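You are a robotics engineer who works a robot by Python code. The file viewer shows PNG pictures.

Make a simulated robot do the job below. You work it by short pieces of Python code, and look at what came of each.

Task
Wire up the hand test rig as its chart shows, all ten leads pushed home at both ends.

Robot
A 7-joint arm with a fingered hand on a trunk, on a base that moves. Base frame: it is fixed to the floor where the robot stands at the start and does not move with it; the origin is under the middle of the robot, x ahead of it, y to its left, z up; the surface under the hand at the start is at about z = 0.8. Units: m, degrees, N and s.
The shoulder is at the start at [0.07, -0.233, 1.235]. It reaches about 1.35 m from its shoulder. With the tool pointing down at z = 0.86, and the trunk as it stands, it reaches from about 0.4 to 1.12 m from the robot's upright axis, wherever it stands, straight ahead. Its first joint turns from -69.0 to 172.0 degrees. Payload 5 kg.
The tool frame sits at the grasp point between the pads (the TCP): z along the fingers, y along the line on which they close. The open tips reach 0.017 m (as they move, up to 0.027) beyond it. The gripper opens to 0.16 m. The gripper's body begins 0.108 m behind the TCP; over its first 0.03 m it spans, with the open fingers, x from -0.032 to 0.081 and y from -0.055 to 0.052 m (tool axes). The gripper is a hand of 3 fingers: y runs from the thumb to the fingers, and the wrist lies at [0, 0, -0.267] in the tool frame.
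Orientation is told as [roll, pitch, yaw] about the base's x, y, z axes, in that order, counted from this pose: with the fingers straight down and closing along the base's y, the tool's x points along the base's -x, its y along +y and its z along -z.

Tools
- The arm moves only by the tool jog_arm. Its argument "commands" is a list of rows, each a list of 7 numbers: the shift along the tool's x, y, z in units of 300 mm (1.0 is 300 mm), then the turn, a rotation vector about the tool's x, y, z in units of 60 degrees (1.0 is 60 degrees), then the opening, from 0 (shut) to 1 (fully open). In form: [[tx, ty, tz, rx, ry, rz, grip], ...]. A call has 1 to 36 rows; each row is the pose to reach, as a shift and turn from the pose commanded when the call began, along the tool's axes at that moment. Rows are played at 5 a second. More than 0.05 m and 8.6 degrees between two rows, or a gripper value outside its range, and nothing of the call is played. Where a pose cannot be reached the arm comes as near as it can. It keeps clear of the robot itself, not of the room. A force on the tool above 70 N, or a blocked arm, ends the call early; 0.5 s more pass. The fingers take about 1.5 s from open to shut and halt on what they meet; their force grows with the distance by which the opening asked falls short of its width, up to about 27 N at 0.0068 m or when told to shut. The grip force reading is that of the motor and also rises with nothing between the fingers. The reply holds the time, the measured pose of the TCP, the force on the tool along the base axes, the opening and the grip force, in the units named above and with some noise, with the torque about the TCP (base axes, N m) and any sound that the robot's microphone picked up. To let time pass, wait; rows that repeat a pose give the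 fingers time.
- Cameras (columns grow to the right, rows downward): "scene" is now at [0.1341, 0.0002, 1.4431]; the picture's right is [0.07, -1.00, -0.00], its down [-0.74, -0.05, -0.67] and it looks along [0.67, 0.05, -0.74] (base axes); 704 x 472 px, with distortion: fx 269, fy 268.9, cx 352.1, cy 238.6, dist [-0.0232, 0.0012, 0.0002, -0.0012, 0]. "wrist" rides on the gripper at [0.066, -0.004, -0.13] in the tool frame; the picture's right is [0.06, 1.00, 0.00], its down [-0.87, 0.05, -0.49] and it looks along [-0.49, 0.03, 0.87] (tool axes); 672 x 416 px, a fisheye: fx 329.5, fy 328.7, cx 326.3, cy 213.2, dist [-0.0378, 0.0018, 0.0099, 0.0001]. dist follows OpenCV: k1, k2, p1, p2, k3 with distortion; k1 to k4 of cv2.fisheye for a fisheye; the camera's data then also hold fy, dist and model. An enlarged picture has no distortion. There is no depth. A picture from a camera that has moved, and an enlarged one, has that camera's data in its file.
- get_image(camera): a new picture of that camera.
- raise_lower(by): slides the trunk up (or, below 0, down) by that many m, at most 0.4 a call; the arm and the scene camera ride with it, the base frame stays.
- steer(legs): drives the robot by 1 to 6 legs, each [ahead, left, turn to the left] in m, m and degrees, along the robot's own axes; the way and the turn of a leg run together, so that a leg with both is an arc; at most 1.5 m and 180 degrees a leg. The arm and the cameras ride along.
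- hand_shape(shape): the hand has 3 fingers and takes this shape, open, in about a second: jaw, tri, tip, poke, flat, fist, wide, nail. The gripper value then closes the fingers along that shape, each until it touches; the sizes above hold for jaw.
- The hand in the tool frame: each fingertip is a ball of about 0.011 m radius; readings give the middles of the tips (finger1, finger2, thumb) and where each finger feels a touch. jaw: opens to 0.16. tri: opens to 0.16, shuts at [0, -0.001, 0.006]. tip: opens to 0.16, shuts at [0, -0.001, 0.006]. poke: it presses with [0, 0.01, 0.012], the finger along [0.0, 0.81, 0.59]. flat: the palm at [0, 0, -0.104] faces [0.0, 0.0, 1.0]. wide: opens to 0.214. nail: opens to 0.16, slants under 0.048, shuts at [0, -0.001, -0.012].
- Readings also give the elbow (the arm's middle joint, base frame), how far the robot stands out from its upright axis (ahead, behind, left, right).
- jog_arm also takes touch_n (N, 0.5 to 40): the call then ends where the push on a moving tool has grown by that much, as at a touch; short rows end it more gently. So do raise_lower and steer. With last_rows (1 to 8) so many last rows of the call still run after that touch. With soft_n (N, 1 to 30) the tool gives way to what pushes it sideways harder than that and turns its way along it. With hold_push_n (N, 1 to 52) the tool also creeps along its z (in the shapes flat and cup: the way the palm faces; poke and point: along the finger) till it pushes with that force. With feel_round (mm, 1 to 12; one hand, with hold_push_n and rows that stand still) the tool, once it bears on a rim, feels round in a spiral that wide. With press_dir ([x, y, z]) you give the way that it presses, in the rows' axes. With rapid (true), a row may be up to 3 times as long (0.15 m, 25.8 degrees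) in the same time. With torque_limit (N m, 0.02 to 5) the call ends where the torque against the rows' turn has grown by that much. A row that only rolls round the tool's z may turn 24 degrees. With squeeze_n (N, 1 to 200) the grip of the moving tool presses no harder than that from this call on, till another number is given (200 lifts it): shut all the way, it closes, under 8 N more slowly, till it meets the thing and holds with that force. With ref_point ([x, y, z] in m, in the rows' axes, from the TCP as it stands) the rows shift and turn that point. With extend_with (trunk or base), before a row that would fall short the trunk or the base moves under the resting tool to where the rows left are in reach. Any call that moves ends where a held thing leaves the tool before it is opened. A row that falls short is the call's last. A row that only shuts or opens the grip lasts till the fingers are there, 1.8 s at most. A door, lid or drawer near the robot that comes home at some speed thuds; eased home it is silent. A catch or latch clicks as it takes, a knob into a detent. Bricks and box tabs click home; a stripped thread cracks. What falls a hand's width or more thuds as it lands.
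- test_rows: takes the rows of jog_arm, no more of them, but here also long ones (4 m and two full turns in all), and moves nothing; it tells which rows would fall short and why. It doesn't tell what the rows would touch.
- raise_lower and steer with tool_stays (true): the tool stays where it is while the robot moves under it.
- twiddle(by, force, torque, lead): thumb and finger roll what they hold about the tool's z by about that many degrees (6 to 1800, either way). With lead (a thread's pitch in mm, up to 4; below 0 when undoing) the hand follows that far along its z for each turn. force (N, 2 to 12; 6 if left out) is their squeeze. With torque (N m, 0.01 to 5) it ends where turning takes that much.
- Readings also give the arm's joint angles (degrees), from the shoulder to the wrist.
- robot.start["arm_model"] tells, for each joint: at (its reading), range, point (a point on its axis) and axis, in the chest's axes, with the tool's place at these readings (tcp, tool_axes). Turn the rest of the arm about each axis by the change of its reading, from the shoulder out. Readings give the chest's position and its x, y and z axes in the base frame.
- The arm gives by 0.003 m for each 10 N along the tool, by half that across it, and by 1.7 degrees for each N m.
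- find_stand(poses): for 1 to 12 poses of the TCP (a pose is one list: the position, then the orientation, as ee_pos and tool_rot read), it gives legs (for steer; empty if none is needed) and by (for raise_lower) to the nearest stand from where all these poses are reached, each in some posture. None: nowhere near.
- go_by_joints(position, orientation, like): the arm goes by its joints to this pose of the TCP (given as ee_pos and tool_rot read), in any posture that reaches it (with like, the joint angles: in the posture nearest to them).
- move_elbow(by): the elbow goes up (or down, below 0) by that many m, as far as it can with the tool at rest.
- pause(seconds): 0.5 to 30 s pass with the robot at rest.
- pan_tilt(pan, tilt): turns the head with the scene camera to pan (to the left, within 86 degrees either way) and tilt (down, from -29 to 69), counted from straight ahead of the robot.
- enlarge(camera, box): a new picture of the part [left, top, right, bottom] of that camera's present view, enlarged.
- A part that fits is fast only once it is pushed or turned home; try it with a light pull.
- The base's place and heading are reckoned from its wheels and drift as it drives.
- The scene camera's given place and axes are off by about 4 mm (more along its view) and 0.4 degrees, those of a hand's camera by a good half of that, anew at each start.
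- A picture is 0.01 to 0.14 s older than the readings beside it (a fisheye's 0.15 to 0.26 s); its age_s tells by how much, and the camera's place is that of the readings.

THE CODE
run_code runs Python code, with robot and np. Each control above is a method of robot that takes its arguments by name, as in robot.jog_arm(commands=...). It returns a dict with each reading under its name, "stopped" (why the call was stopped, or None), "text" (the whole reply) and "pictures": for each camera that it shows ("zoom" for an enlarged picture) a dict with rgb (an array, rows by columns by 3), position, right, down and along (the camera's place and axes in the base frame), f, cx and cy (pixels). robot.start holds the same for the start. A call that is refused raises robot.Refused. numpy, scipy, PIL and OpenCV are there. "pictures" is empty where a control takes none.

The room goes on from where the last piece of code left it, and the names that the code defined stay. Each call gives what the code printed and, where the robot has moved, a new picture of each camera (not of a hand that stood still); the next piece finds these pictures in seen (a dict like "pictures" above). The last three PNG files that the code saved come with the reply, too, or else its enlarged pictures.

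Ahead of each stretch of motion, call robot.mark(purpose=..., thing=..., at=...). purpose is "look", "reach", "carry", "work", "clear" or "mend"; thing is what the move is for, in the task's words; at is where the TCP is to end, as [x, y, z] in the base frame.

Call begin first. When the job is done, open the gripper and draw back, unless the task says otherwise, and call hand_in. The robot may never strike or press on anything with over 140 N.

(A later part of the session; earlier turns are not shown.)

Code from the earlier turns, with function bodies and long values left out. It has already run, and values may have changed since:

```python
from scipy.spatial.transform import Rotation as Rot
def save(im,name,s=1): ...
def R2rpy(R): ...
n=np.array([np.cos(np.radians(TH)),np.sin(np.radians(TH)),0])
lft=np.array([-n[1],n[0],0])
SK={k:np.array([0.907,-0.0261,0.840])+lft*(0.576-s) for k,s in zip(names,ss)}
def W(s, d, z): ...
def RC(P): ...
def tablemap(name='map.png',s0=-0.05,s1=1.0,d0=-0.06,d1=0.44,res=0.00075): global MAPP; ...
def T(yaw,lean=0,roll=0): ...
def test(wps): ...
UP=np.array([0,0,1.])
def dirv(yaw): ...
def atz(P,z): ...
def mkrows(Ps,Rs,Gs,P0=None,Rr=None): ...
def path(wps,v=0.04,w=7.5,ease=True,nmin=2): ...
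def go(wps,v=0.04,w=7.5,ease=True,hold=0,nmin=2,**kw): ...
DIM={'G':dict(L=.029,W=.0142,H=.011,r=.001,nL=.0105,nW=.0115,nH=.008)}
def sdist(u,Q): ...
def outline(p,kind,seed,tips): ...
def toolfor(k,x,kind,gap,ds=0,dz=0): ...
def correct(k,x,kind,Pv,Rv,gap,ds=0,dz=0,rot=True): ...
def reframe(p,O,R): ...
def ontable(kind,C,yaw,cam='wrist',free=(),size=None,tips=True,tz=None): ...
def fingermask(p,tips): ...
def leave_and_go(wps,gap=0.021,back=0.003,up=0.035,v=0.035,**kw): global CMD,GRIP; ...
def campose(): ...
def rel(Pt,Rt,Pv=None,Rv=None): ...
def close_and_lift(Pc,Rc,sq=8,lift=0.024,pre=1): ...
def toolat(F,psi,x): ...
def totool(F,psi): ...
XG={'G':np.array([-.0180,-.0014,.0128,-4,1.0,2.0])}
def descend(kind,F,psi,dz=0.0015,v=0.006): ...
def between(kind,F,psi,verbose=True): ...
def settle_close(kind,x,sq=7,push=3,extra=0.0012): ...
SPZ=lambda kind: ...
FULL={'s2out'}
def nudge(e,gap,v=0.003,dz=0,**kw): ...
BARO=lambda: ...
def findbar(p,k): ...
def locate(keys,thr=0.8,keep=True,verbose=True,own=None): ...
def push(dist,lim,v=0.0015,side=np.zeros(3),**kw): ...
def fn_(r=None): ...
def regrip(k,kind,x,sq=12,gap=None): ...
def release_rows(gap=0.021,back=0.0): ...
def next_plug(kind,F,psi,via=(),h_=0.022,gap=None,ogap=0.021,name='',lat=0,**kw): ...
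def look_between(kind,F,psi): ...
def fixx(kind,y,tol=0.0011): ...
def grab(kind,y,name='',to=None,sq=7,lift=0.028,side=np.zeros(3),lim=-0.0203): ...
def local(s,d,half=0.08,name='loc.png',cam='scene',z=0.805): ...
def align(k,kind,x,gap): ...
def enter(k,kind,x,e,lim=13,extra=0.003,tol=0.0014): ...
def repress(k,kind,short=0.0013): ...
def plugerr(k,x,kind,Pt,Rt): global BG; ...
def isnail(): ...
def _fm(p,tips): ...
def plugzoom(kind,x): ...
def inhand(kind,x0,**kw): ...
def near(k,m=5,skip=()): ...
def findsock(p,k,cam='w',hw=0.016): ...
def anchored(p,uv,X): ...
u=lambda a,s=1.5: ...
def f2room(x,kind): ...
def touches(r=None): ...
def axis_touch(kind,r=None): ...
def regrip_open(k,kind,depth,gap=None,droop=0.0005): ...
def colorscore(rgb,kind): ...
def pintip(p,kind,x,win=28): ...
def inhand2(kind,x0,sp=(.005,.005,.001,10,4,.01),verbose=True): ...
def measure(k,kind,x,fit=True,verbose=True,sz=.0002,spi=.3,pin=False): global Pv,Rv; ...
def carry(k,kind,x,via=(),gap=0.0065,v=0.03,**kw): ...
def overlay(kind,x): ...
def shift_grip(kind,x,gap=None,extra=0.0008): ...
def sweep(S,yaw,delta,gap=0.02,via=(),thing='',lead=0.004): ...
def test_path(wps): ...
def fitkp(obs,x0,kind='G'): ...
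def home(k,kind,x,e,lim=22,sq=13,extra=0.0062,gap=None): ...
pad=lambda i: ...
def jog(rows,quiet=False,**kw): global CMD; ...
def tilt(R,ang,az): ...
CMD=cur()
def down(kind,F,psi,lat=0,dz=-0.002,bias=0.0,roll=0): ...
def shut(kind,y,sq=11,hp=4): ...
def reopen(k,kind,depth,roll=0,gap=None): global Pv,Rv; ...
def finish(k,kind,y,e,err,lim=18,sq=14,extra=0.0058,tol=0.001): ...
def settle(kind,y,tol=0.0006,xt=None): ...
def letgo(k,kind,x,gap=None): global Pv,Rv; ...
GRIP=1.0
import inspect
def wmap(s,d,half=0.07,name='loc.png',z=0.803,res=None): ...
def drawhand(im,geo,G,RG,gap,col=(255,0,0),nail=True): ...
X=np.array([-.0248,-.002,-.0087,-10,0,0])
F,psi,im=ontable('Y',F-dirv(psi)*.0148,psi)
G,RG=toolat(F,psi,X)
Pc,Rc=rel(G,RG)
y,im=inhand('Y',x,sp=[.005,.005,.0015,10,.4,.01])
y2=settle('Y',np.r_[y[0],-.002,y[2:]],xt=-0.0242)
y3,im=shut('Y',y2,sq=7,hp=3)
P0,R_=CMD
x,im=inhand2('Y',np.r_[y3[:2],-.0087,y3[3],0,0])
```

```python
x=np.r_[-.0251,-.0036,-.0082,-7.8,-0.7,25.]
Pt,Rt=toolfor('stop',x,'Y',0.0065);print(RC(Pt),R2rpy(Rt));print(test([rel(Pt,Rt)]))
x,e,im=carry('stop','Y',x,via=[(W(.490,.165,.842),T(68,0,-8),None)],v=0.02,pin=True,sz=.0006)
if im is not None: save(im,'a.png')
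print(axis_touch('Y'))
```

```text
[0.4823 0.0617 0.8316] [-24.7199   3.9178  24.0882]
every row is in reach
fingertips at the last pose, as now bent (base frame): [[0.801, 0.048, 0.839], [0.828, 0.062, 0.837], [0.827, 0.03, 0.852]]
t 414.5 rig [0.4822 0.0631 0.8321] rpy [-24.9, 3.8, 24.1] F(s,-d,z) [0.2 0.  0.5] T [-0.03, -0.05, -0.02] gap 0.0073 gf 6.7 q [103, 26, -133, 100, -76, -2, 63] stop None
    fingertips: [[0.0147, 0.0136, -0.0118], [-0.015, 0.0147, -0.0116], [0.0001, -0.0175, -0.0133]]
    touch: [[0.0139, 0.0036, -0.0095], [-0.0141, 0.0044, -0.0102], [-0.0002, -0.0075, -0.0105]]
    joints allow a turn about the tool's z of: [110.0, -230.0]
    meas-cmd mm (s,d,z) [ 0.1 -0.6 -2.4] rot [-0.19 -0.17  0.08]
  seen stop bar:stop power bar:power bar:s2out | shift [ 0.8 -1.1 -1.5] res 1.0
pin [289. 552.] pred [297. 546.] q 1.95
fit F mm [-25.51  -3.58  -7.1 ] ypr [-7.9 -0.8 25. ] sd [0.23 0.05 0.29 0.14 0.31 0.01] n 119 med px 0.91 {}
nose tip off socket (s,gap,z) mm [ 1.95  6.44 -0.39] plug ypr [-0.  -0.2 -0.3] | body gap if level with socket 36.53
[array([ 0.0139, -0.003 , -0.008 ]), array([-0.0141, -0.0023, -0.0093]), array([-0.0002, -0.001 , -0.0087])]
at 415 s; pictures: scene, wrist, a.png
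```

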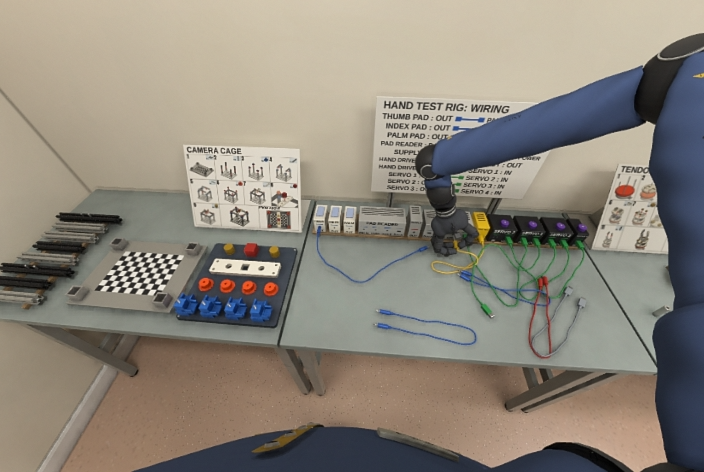

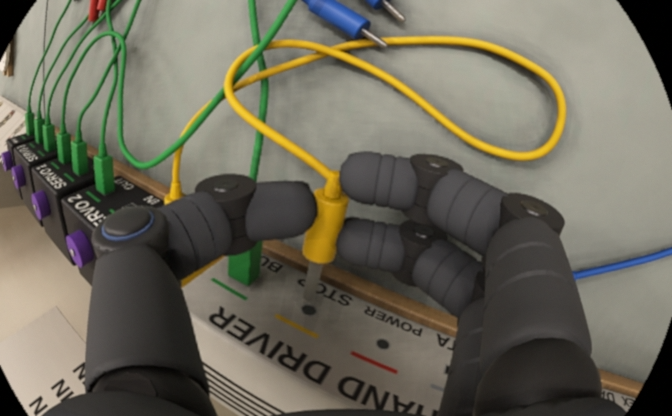

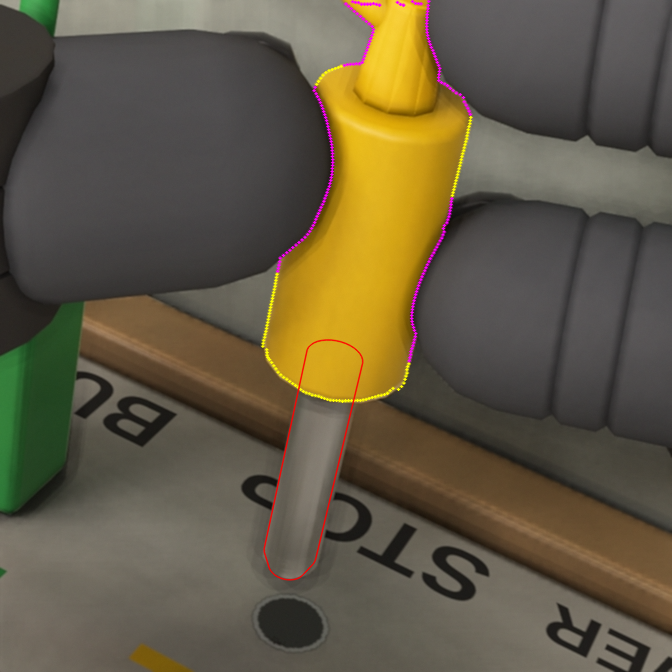

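```python
k='stop';robot.mark(purpose='work',thing='yellow plug into HAND DRIVER STOP',at=list(SK[k]-n*0.027))
x[2]=-0.0076;x[0]=-0.0253
Pc,Rc,ang=align(k,'Y',x,0.002);print(ang,(Pc-CMD[0])*1000)
go([(Pc,Rc,None,0.002),(Pc+n*0.022,Rc,None,0.0022)],ease=False,touch_n=5.5,squeeze_n=9)
x,e,im=measure(k,'Y',x,sz=.0006,spi=2);save(im,'a.png');print(axis_touch('Y'))
```

```text
0.2477395415086698 [ 3.909   3.0625 -0.073 ]
t 417.9 rig [0.4802 0.0377 0.8324] rpy [-24.9, 3.8, 24.2] F(s,-d,z) [-0.1 -0.4 -0.4] T [0.02, -0.02, 0.01] gap 0.0066 gf 8.3 q [103, 24, -133, 96, -76, -1, 61] stop stopped in row 13: the force on the tool changed by as much as was asked; the commanded pose now lies on the row's line, as far along as the tool got
    fingertips: [[0.0151, 0.0117, -0.0124], [-0.015, 0.0124, -0.012], [0.0001, -0.0175, -0.0133]]
    touch: [[0.0152, 0.004, -0.009], [-0.0137, 0.0049, -0.0097], [-0.0013, -0.0085, -0.0108]]
    joints allow a turn about the tool's z of: [110.0, -230.0]
    stopped in row 13: the force on the tool changed by as much as was asked; the commanded pose now lies on the row's line, as far along as the tool got
    meas-cmd mm (s,d,z) [-0.2  0.  -2. ] rot [-0.19 -0.17  0.18]
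  seen bar:stop power s2in bar:s2in bar:s2out rdata | shift [ 0.7 -1.   0.1] res 0.7
fit F mm [-25.    -3.46  -7.34] ypr [-6.8  0.1 25. ] sd [0.35 0.08 0.33 0.39 1.68 0.01] n 91 med px 0.50 {}
nose tip off socket (s,gap,z) mm [ -0.51 -18.01   0.32] plug ypr [ 0.7  0.9 -0.2] | body gap if level with socket 11.09
[array([ 0.0152, -0.0022, -0.0063]), array([-0.0137, -0.0016, -0.0077]), array([-0.0013, -0.0019, -0.009 ])]
at 418 s; pictures: scene, wrist, a.png
```

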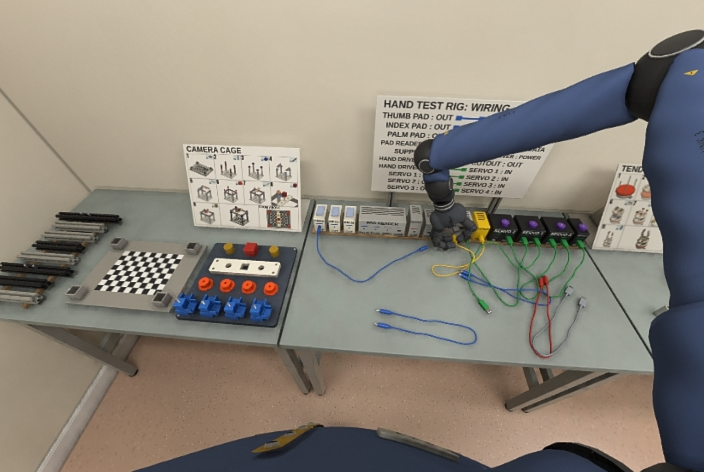

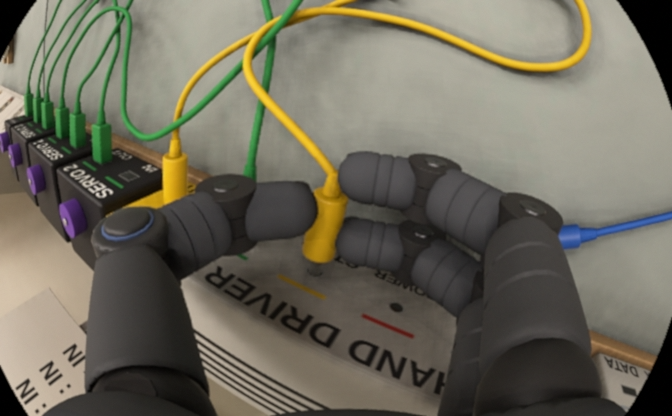

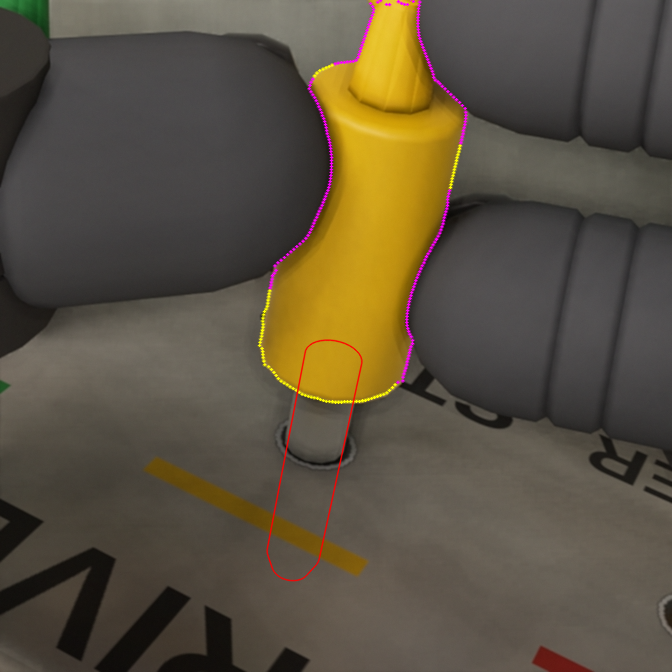

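```python
y,e,err,im=reopen(k,'Y',0.0183,roll=26);save(im,'a.png');print(err)
```

```text
t 419.6 rig [0.4842 0.038  0.8275] rpy [-25.7, 3.1, 23.2] F(s,-d,z) [-0.   0.5 -0.4] T [0.04, -0.03, 0.04] gap 0.0182 gf 0.0 q [103, 24, -133, 96, -76, -1, 62] stop None
    fingertips: [[0.015, 0.0211, -0.0115], [-0.0147, 0.0193, -0.0124], [-0.0008, -0.0217, -0.0127]]
    joints allow a turn about the tool's z of: [110.0, -230.0]
    meas-cmd mm (s,d,z) [ 1.3 -1.2 -1.6] rot [-0.16 -0.05  0.24]
  seen bar:stop power s2in bar:s2in bar:s2out | shift [-0.9 -0.3  1.1] res 1.4
fit F mm [-26.83  -3.41  -9.37] ypr [-7.2 -2.6 26. ] sd [0.2  0.05 0.25 0.18 1.07 0.01] n 239 med px 0.70 {}
nose tip off socket (s,gap,z) mm [  0.06 -19.68   0.27] plug ypr [ 0.7 -2.5  0.2] | body gap if level with socket 10.79
front on the true axis [-26.8  -3.5  -9.8] wanted [-26.8  -3.  -12.2]
[-0.     -0.0005  0.0024]
at 420 s; pictures: scene, wrist, a.png
```

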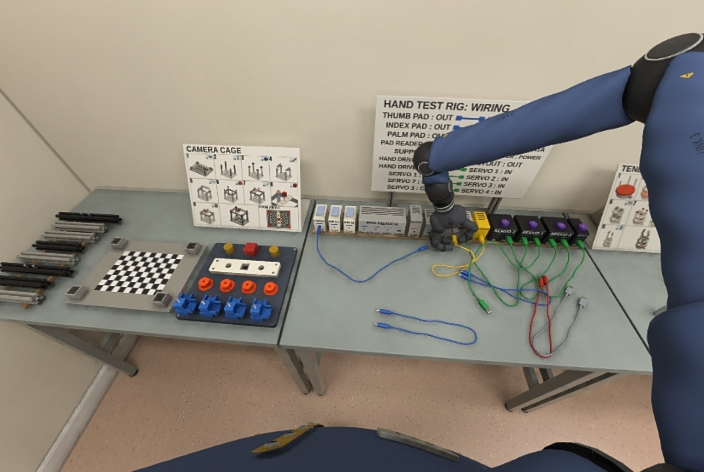

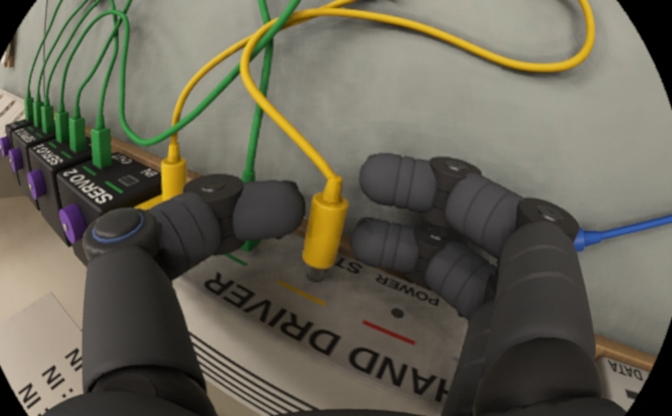

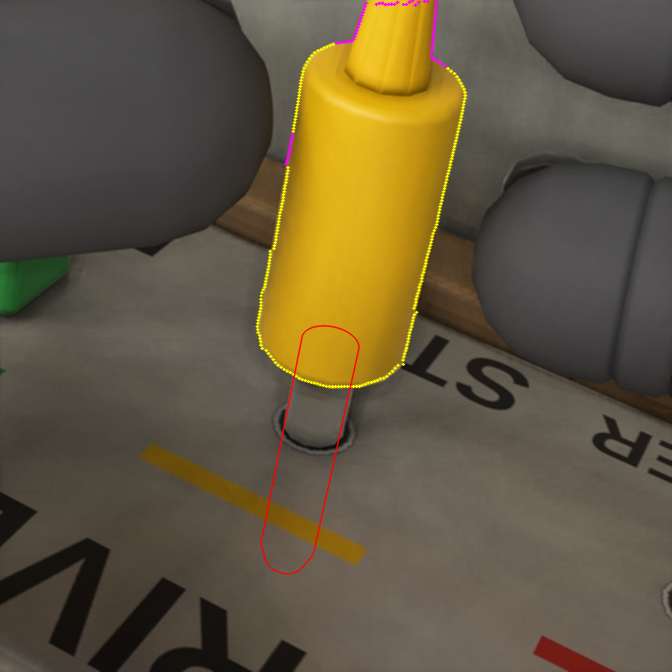

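```python
x,e,im=finish(k,'Y',y,e,np.array([0,0,0.0016]),lim=17.5,sq=14,extra=0.0056);save(im,'a.png')
```

```text
t 421.4 rig [0.4842 0.0384 0.8263] rpy [-25.7, 3.0, 23.3] F(s,-d,z) [ 0.  -1.3  0.2] T [0.0, 0.01, 0.03] gap 0.0081 gf 13.9 q [103, 24, -133, 96, -76, -2, 62] stop None
    mean force: [-0.16, 0.06, 0.03]
    fingertips: [[0.0154, 0.0117, -0.0133], [-0.0142, 0.0133, -0.0122], [0.0, -0.0168, -0.0135]]
    touch: [[0.0136, 0.0025, -0.0145], [-0.0132, 0.0049, -0.0149], [-0.0003, -0.009, -0.015]]
    joints allow a turn about the tool's z of: [110.0, -230.0]
    meas-cmd mm (s,d,z) [ 0.6 -0.9 -1.3] rot [-0.12 -0.14  0.34]
t 423.4 rig [0.484  0.0265 0.8253] rpy [-25.7, 2.9, 23.2] F(s,-d,z) [ 0.4 -8.1  0.2] T [0.06, -0.14, 0.02] gap 0.0071 gf 13.7 q [102, 24, -133, 94, -76, -1, 61] stop None
    fingertips: [[0.0152, 0.0124, -0.0122], [-0.0142, 0.0133, -0.0122], [0.0, -0.0168, -0.0135]]
    touch: [[0.0154, 0.004, -0.0153], [-0.0142, 0.0049, -0.0142], [-0.0013, -0.0095, -0.014]]
    joints allow a turn about the tool's z of: [110.0, -230.0]
    heard: snap
    meas-cmd mm (s,d,z) [ 0.5  2.9 -2.3] rot [-0.09 -0.23  0.24]
  seen bar:stop s2in bar:s2in bar:s2out | shift [ 0.9  0.1 -0.1] res 1.1
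fit F mm [-27.63  -3.17 -11.47] ypr [-7.   0.2 26. ] sd [0.38 0.06 0.43 0.3  0.92 0.01] n 106 med px 0.60 {}
nose tip off socket (s,gap,z) mm [  1.62 -31.79  -3.12] plug ypr [-0.5  0.2  0. ] | body gap if level with socket 0.41
at 423 s; pictures: scene, wrist, a.png
```

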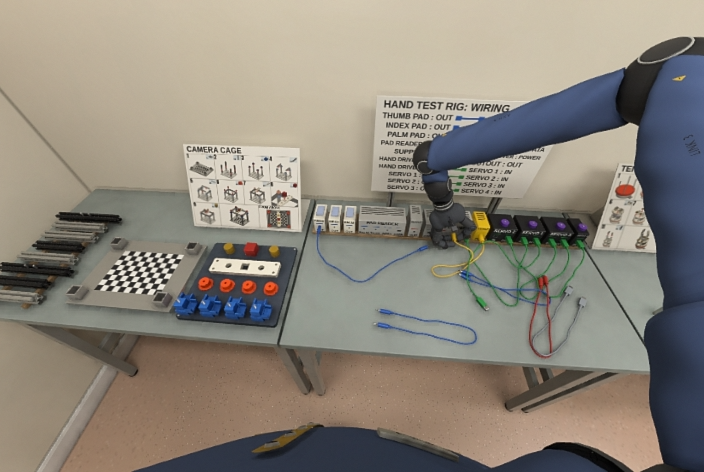

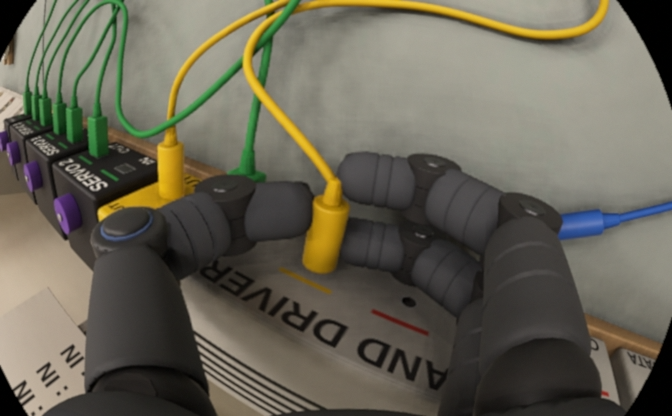

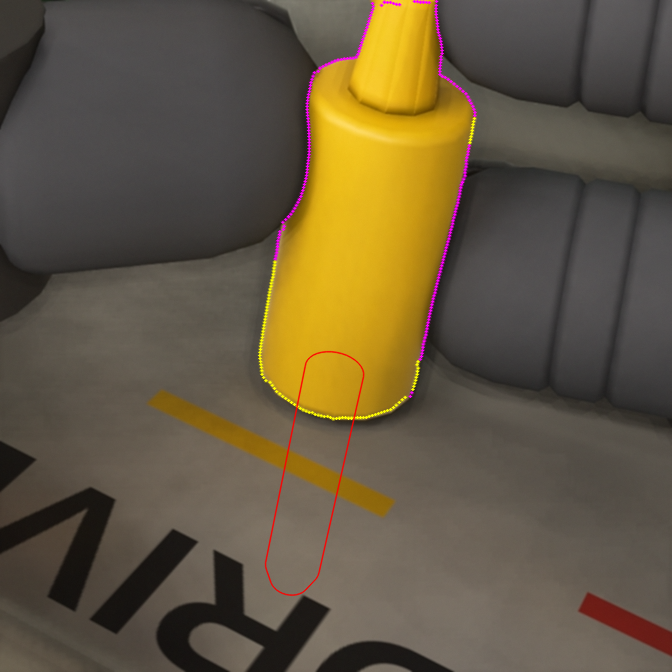

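```python
FULL.add('stop');tablemap()
F,psi,im=ontable('G',W(.55,.27,.806),-130,cam='scene');save(im,'a.png')
```

```text
G scene F rig [0.5379 0.2633 0.8066] yaw -134.8 []
at 423 s; pictures: map.png, a.png
```

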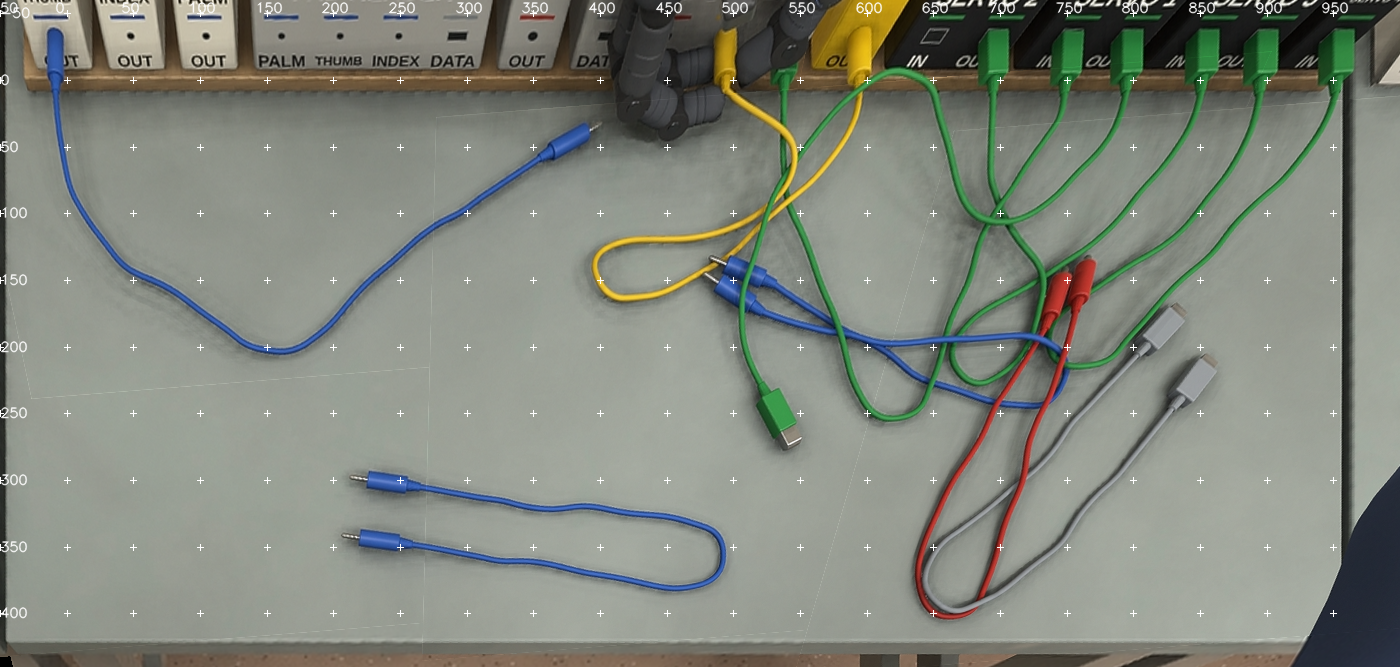

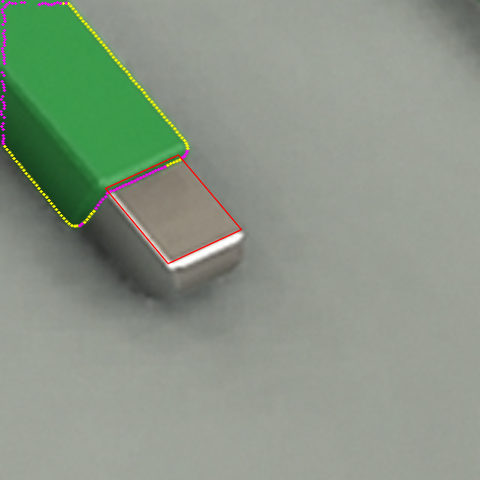

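```python
psi=psi%360;G,RG=toolat(F,psi,XG['G']);print(RC(G),R2rpy(RG))
def leave_rolled(wps,gap=0.02,up=0.035,v=0.035,**kw):
    """open, draw back along the hand's own axis, then follow wps - one call"""
    global CMD,GRIP
    C0,G0=CMD,GRIP;pre=release_rows(gap,0.0)
    CMD=(pre[-1][0],pre[-1][1]);GRIP=gap/.16;ax=-CMD[1][:,2]
    rows=path([(CMD[0]+ax*0.014-n*0.003,CMD[1],gap,0.01),(CMD[0]+ax*0.02+UP*(up-0.018)-n*0.010,CMD[1],gap,0.016)]+wps,v)
    P1,R1=CMD;poses=[(P1+R1@np.array(r[:3])*.3,R1@Rot.from_rotvec(np.radians(np.array(r[3:6])*60)).as_matrix(),r[6]*.16) for r in rows]
    CMD,GRIP=C0,G0;al=pre+poses
    while len(al)>36:
        jog(mkrows([a[0] for a in al[:30]],[a[1] for a in al[:30]],[a[2]/.16 for a in al[:30]]),quiet=True);al=al[30:]
    return jog(mkrows([a[0] for a in al],[a[1] for a in al],[a[2]/.16 for a in al]),**kw)
mid=(W(.52,.21,.905),T(140))
print(robot.test_rows(commands=mkrows([W(.48,.05,.89),W(.50,.13,.905),mid[0],atz(G,.87),G],[T(30),T(80),mid[1],RG,RG],[.2]*5))['text'])
```

```text
[0.5306 0.2483 0.8198] [  -0.5214   -0.4777 -132.317 ]
would fall short: row 4, 5 (row 4: joint 7 at its end (1 is at the shoulder); short by 0.008 m and 41.0 degrees; another posture of the arm reaches the last pose; with extend_with the robot looks for a place from which the rows are in reach)
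fingertips at the last pose, as now bent (base frame): [[0.678, -0.059, 0.83], [0.658, -0.082, 0.83], [0.646, -0.051, 0.832]]
at 423 s; pictures: scene, wrist
```

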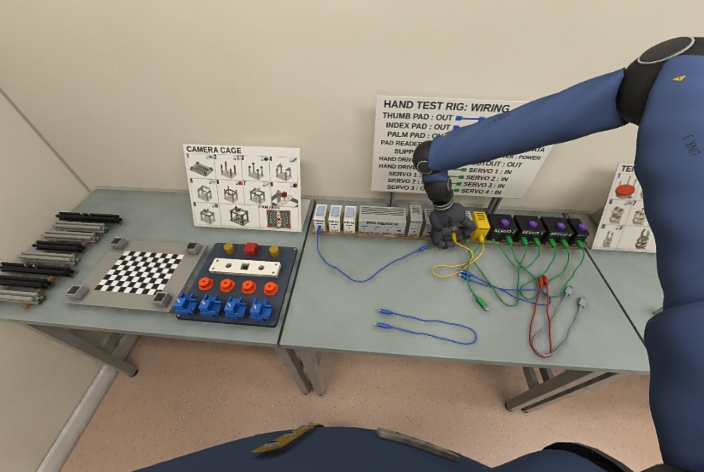

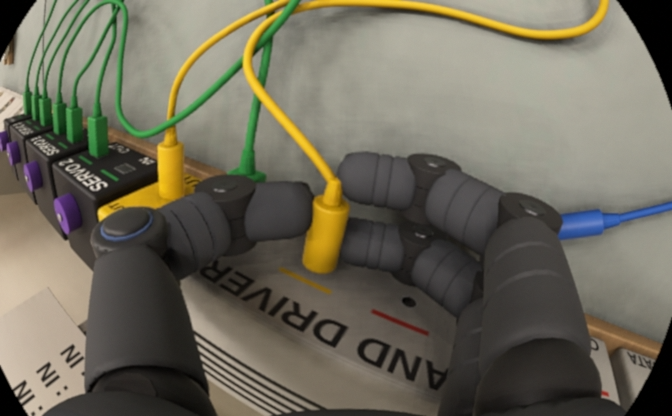

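```python
exec(inspect.getsource(path).replace('<-130','<-100'))
robot.mark(purpose='clear',thing='yellow plug in STOP',at=list(mid[0]))
leave_rolled([(W(.49,.11,.895),T(65,0,-8),0.04),(mid[0],mid[1],0.06)],gap=0.02)
robot.mark(purpose='reach',thing='green plug for SERVO 2 IN',at=list(G))
LAST=robot.hand_shape(shape='jaw');GRIP=1.0
print(test([(atz(G,.87),RG),(G,RG)]))
F,psi,im=ontable('G',F-dirv(psi)*.0148,psi,cam='wrist');save(im,'a.png')
```

```text
t 429.0 rig [0.5209 0.2101 0.9036] rpy [0.0, 0.1, 140.1] F(s,-d,z) [ 0.5  0.  -0.4] T [0.01, 0.0, 0.03] gap 0.0582 gf 0.0 q [112, 56, -127, 125, -68, -1, -58] stop None
    fingertips: [[0.0151, 0.0399, -0.0025], [-0.0147, 0.0397, -0.002], [-0.0004, -0.0404, -0.005]]
    joints allow a turn about the tool's z of: [230.0, -110.0]
    meas-cmd mm (s,d,z) [ 0.9  0.1 -1.4] rot [-0.06 -0.08  0.1 ]
every row is in reach
fingertips at the last pose, as now bent (base frame): [[0.735, -0.112, 0.811], [0.715, -0.134, 0.811], [0.59, -0.001, 0.814]]
G wrist F rig [0.5393 0.263  0.8065] yaw 225.0 []
at 430 s; pictures: scene, wrist, a.png
```

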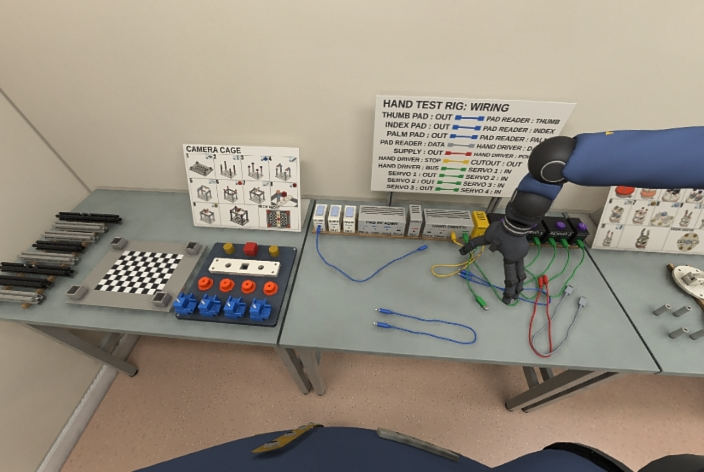

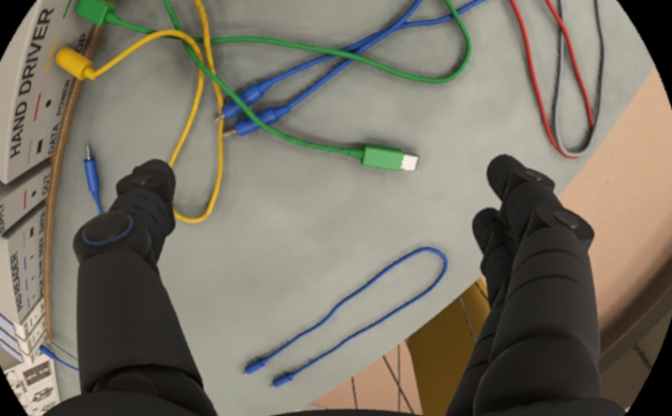

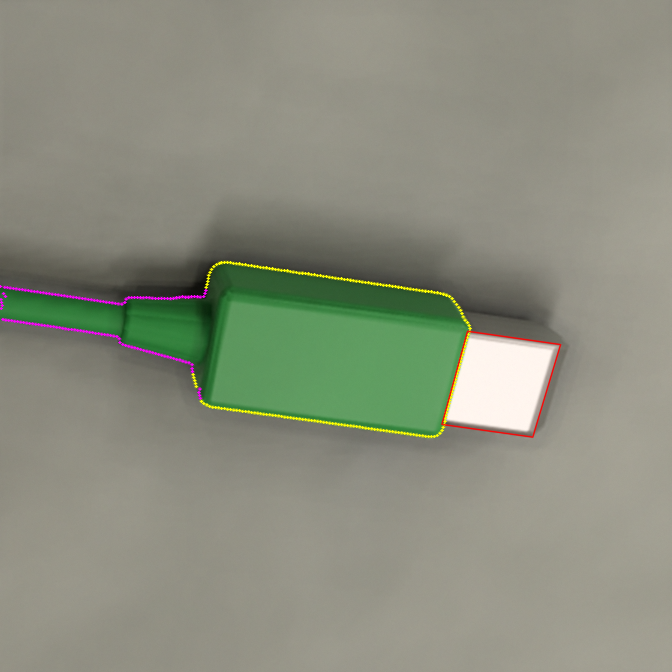

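```python
G,RG=toolat(F,psi,XG['G']);gap=DIM['G']['W']+0.008
go([(atz(G,0.865),RG,0.03),(G+UP*0.02,RG,gap,0.016)],v=0.03,hold=1)
F,psi,im0=ontable('G',F-dirv(psi)*.0148,psi)
y,im=down('G',F,psi);save(np.hstack([im0,im]),'a.png')
```

```text
t 435.2 rig [0.5316 0.2484 0.8373] rpy [-0.5, -0.6, -132.5] F(s,-d,z) [-0.4  0.5  0.3] T [0.01, 0.04, 0.0] gap 0.0212 gf 0.0 q [104, 59, -127, 126, -66, -7, -147] stop None
    fingertips: [[0.0149, 0.0218, 0.0058], [-0.0152, 0.0217, 0.0056], [-0.0003, -0.021, 0.0049]]
    joints allow a turn about the tool's z of: [320.0, -20.0]
    meas-cmd mm (s,d,z) [-0.6  0.4 -2.5] rot [-0.1   0.07 -0.02]
G wrist F rig [0.538  0.2629 0.8065] yaw 225.2 []
t 437.1 rig [0.5329 0.2474 0.8198] rpy [0.1, -0.3, -132.0] F(s,-d,z) [0.1 0.5 1.3] T [0.0, -0.04, 0.0] gap 0.0223 gf 0.0 q [101, 59, -124, 125, -67, -10, -148] stop stopped in row 6: the force on the tool changed by as much as was asked; the commanded pose now lies on the row's line, as far along as the tool got
    fingertips: [[0.0152, 0.0234, 0.0054], [-0.0149, 0.0213, 0.0069], [0.0008, -0.0227, 0.0048]]
    touch: [[0.0206, 0.0203, 0.0181], -, -]
    joints allow a turn about the tool's z of: [320.0, -20.0]
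    stopped in row 6: the force on the tool changed by as much as was asked; the commanded pose now lies on the row's line, as far along as the tool got
    meas-cmd mm (s,d,z) [ 2.  -1.  -0.1] rot [-0.24 -0.4   0.35]
fit F mm [-15.87  -3.25  12.71] ypr [-2.9  0.6 -0.2] sd [0.16 0.04 0.28 0.11 0.39 0.33] n 275 med px 0.46 {}
kinematic z 12.3
at 437 s; pictures: scene, wrist, a.png
```

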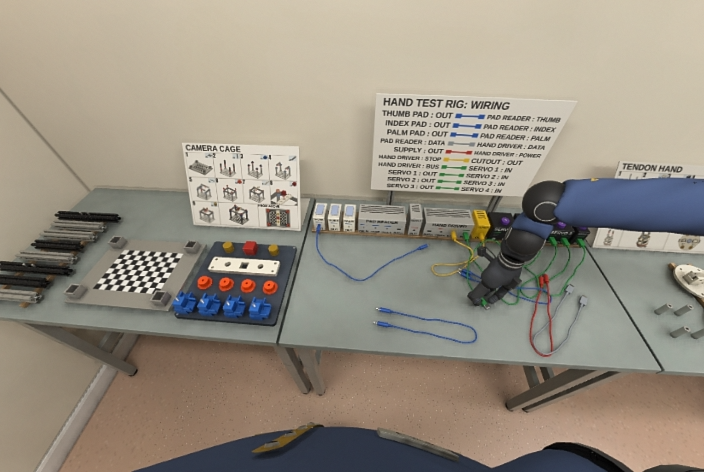

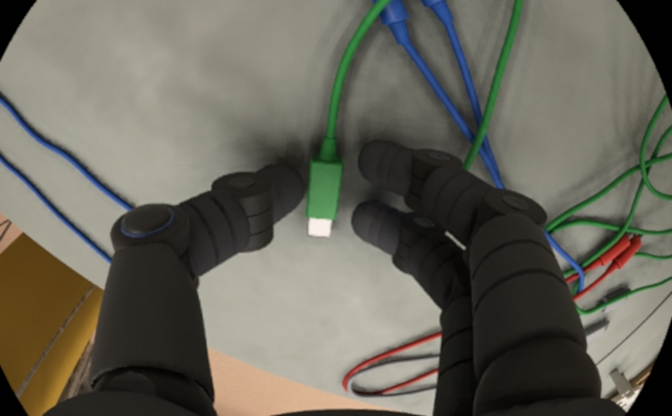

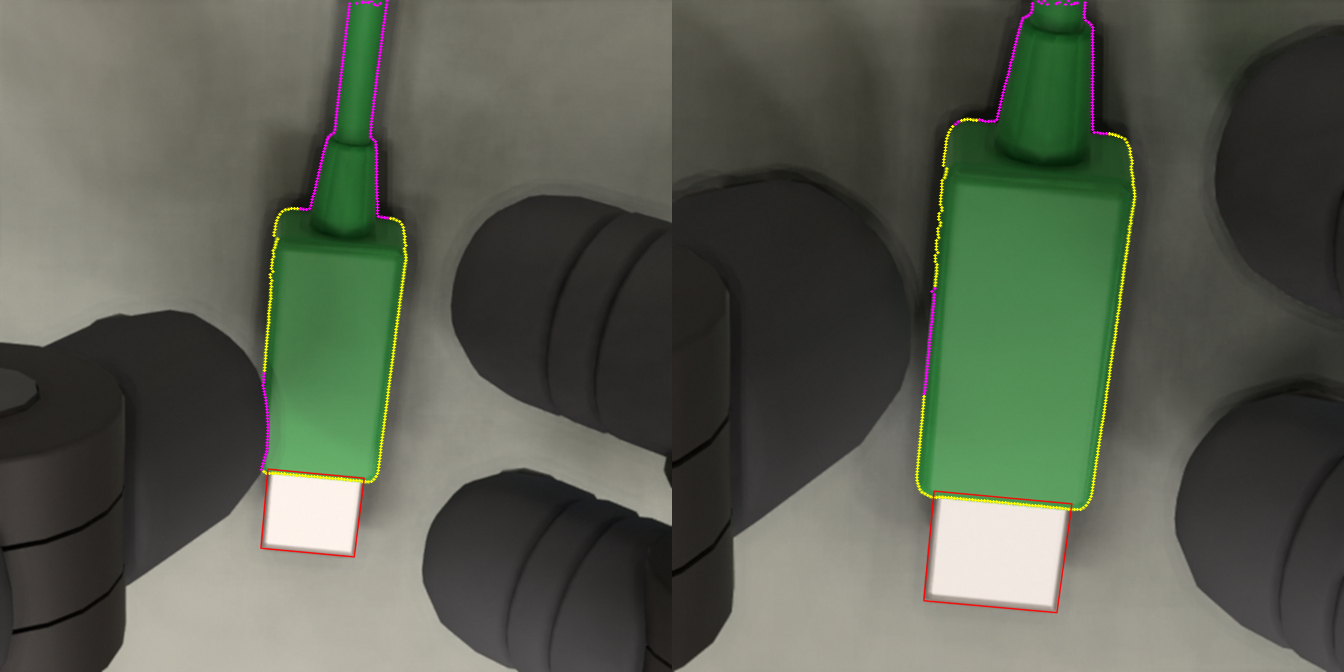

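```python
y2=settle('G',y)
y3,i0=shut('G',y2,sq=11,hp=4)
if -0.0178<y3[0]<-0.0145:
    robot.mark(purpose='carry',thing='green plug to SERVO 2 IN',at=list(SK['s2in']-n*0.035))
    P0,R_=CMD
    go([(P0+UP*0.006,R_,None,0.0025),(P0+UP*0.032-n*0.008,R_,None,0.008)],ease=False,hold=1)
    x,i1=inhand('G',np.r_[y3[:2],XG['G'][2],y3[3:]]);save(np.hstack([i0,i1]),'a.png')
else: save(i0,'a.png')
```

```text
settle [0.1 0.  0. ]
t 438.7 rig [0.5327 0.2475 0.8194] rpy [0.0, -0.3, -132.0] F(s,-d,z) [-0.1  0.   4.6] T [0.07, 0.07, 0.0] gap 0.0117 gf 11.0 q [100, 60, -124, 125, -67, -9, -148] stop None
    mean force: [-0.18, 0.54, 3.84]
    fingertips: [[0.0152, 0.0162, 0.0059], [-0.0145, 0.0159, 0.0065], [-0.0009, -0.0169, 0.004]]
    touch: [[0.0142, 0.0094, 0.0071], [-0.0145, 0.0068, 0.0082], [0.0013, -0.0103, 0.0085]]
    joints allow a turn about the tool's z of: [320.0, -20.0]
    meas-cmd mm (s,d,z) [0. 0. 0.] rot [0. 0. 0.]
fit F mm [-16.02  -1.05  13.06] ypr [-2.5  0.7 -0.7] sd [0.21 0.11 0.33 0.32 0.98 0.66] n 147 med px 0.61 {}
t 440.4 rig [0.5315 0.2559 0.8496] rpy [0.0, -0.3, -132.0] F(s,-d,z) [-0.1  0.3 -0.7] T [-0.02, 0.05, -0.02] gap 0.0116 gf 10.7 q [103, 61, -122, 128, -70, -8, -147] stop None
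    fingertips: [[0.0152, 0.0162, 0.0059], [-0.0145, 0.0159, 0.0065], [-0.0009, -0.0169, 0.004]]
    touch: [[0.013, 0.0068, 0.0063], [-0.0152, 0.0055, 0.006], [0.0003, -0.0088, 0.0069]]
    joints allow a turn about the tool's z of: [320.0, -20.0]
    meas-cmd mm (s,d,z) [-1.1  0.3 -1.8] rot [ 0. -0. -0.]
fit F mm [-16.19  -1.13  13.47] ypr [-2.7  0.7 -0.4] sd [0.19 0.07 0.29 0.22 0.98 0.51] n 163 med px 0.20 {}
at 440 s; pictures: scene, wrist, a.png
```

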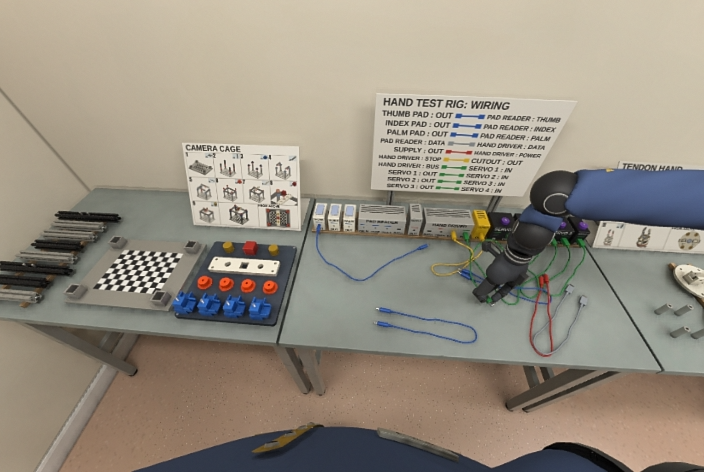

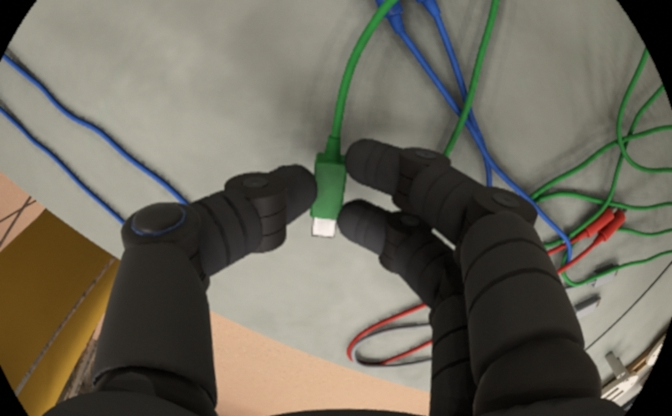

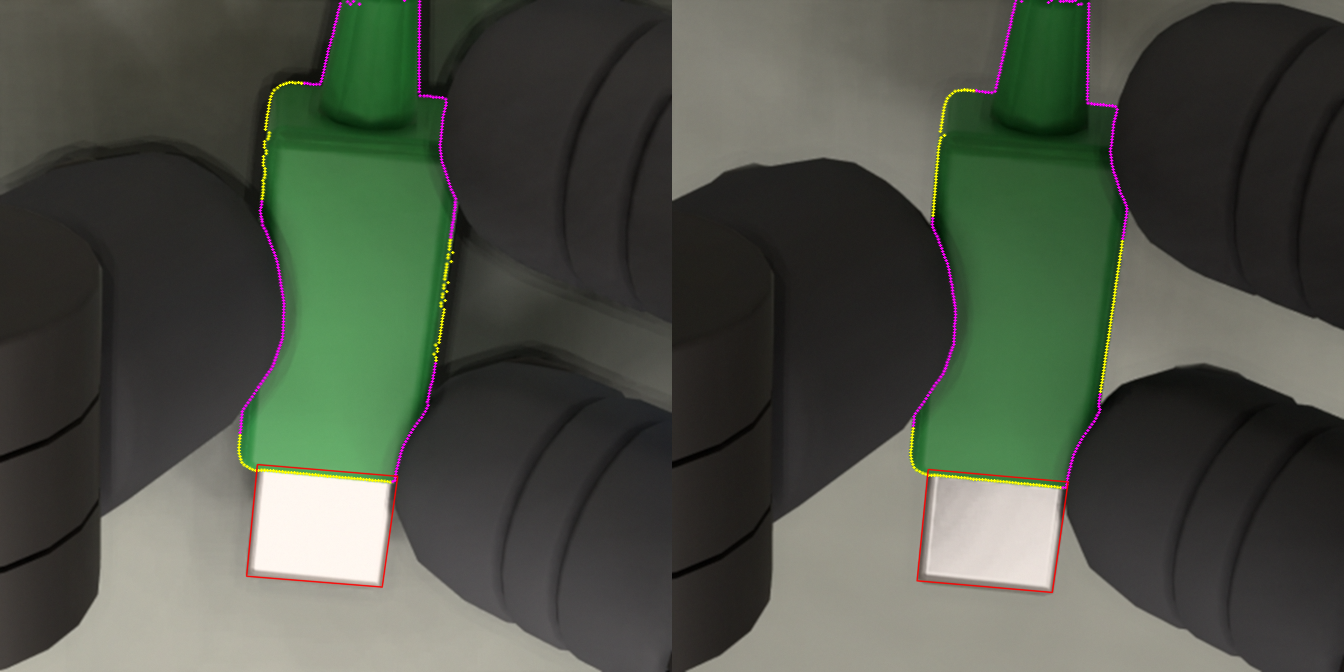

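```python
go([(W(.555,.305,.862),T(200),None),(W(.605,.325,.868),T(150),None),(W(.645,.290,.872),T(105),None)],v=0.022,hold=1)
x,im=inhand('G',x);save(im,'a.png');tablemap()
```

```text
t 444.7 rig [0.6446 0.2927 0.8704] rpy [0.3, -0.1, 104.6] F(s,-d,z) [-0.3  0.5 -1. ] T [0.02, 0.0, 0.05] gap 0.0116 gf 10.6 q [110, 76, -125, 128, -76, -5, -37] stop None
    fingertips: [[0.0157, 0.0149, 0.0054], [-0.0145, 0.0159, 0.0065], [-0.0009, -0.0169, 0.004]]
    touch: [[0.0142, 0.0066, 0.0057], [-0.0153, 0.0061, 0.0071], [-0.0003, -0.0088, 0.0073]]
    joints allow a turn about the tool's z of: [210.0, -130.0]
    meas-cmd mm (s,d,z) [-0.4  2.7 -1.6] rot [ 0.02  0.32 -0.4 ]
fit F mm [-16.2   -0.97  13.56] ypr [-1.6  0.8 -0.8] sd [0.2  0.06 0.31 0.2  0.98 0.53] n 164 med px 0.36 {}
at 445 s; pictures: scene, wrist, a.png, map.png
```

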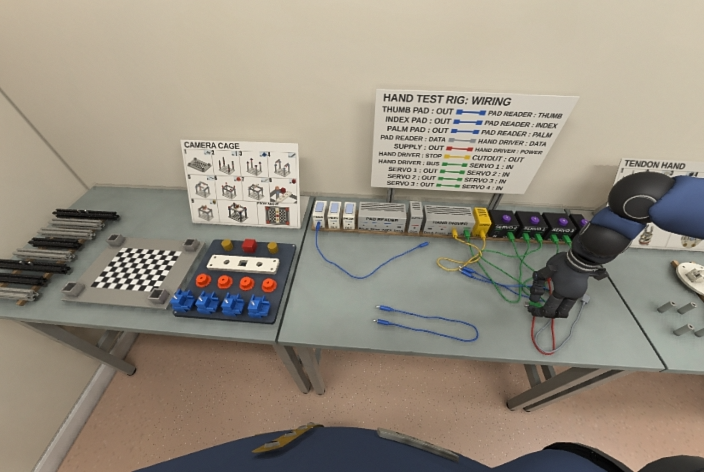

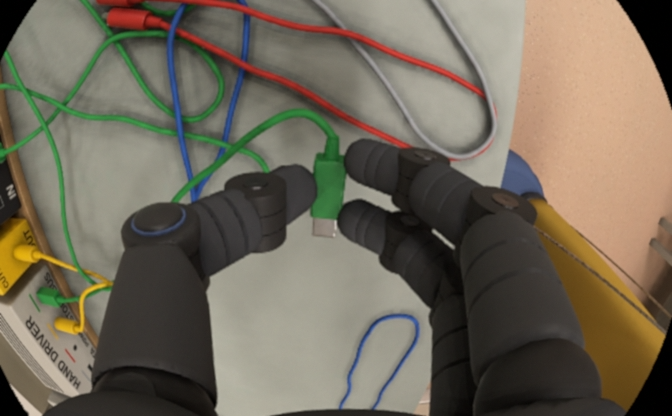

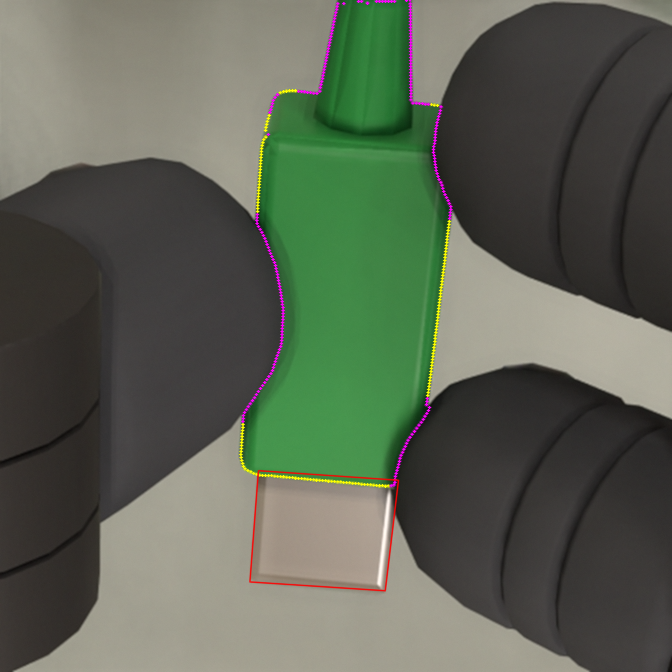

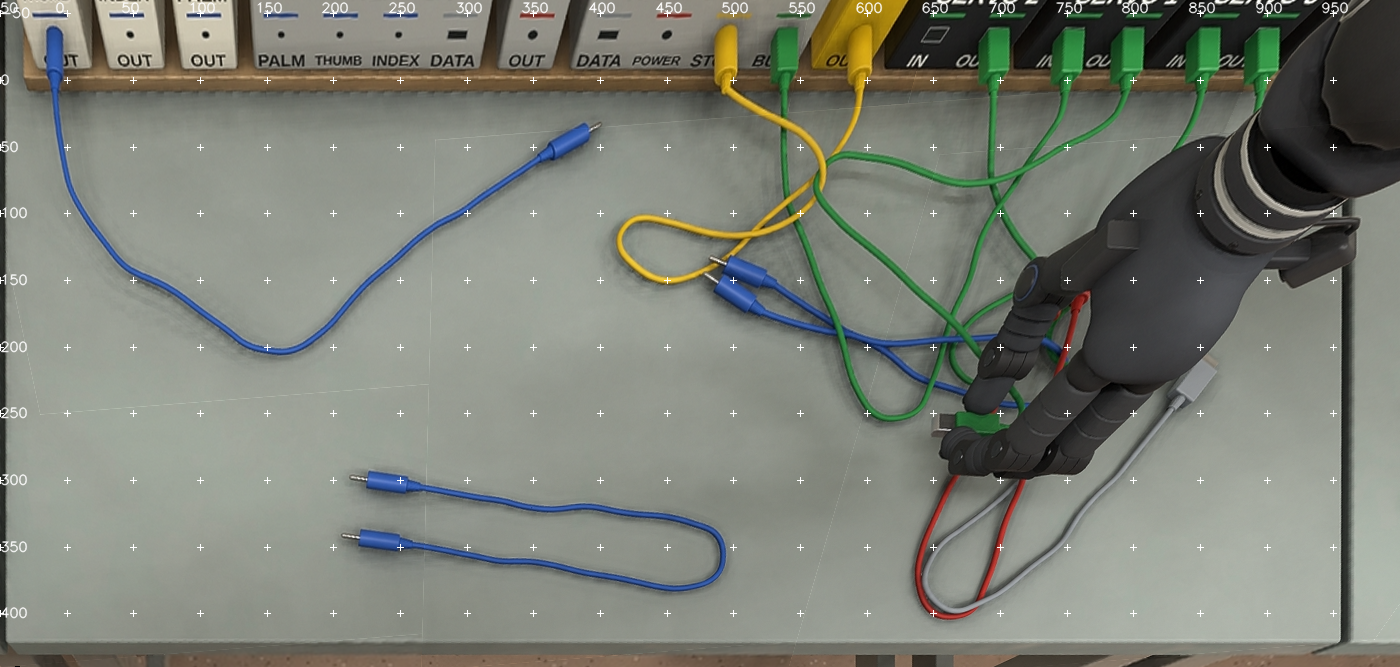

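```python
k='s2in';Pt,Rt=toolfor(k,x,'G',0.0065);Pt,Rt=rel(Pt,Rt);print(RC(Pt),R2rpy(Rt))
go([(W(.655,.20,.882),T(58),None),(Pt-n*0.022+UP*0.022,Rt,None)],v=0.024,hold=1)
x,im=inhand('G',x);save(im,'a.png')
```

```text
[0.6288 0.0325 0.8542] [ 0.631  -0.8691 19.0945]
t 448.0 rig [0.6302 0.0559 0.8737] rpy [0.5, -0.9, 18.9] F(s,-d,z) [ 0.4 -0.1  0.2] T [-0.01, 0.02, -0.04] gap 0.0115 gf 11.3 q [103, 57, -117, 99, -72, 4, 40] stop None
    fingertips: [[0.0157, 0.0149, 0.0054], [-0.0145, 0.0159, 0.0065], [-0.0009, -0.0169, 0.004]]
    touch: [[0.0124, 0.0076, 0.0061], [-0.0149, 0.0065, 0.007], [0.0005, -0.0075, 0.0069]]
    joints allow a turn about the tool's z of: [130.0, -210.0]
    meas-cmd mm (s,d,z) [ 1.4  1.4 -2.5] rot [-0.11 -0.07 -0.2 ]
fit F mm [-16.09  -1.14  13.56] ypr [-2.4  0.9 -0.6] sd [0.21 0.1  0.33 0.3  0.99 0.59] n 150 med px 0.41 {}
at 448 s; pictures: scene, wrist, a.png
```

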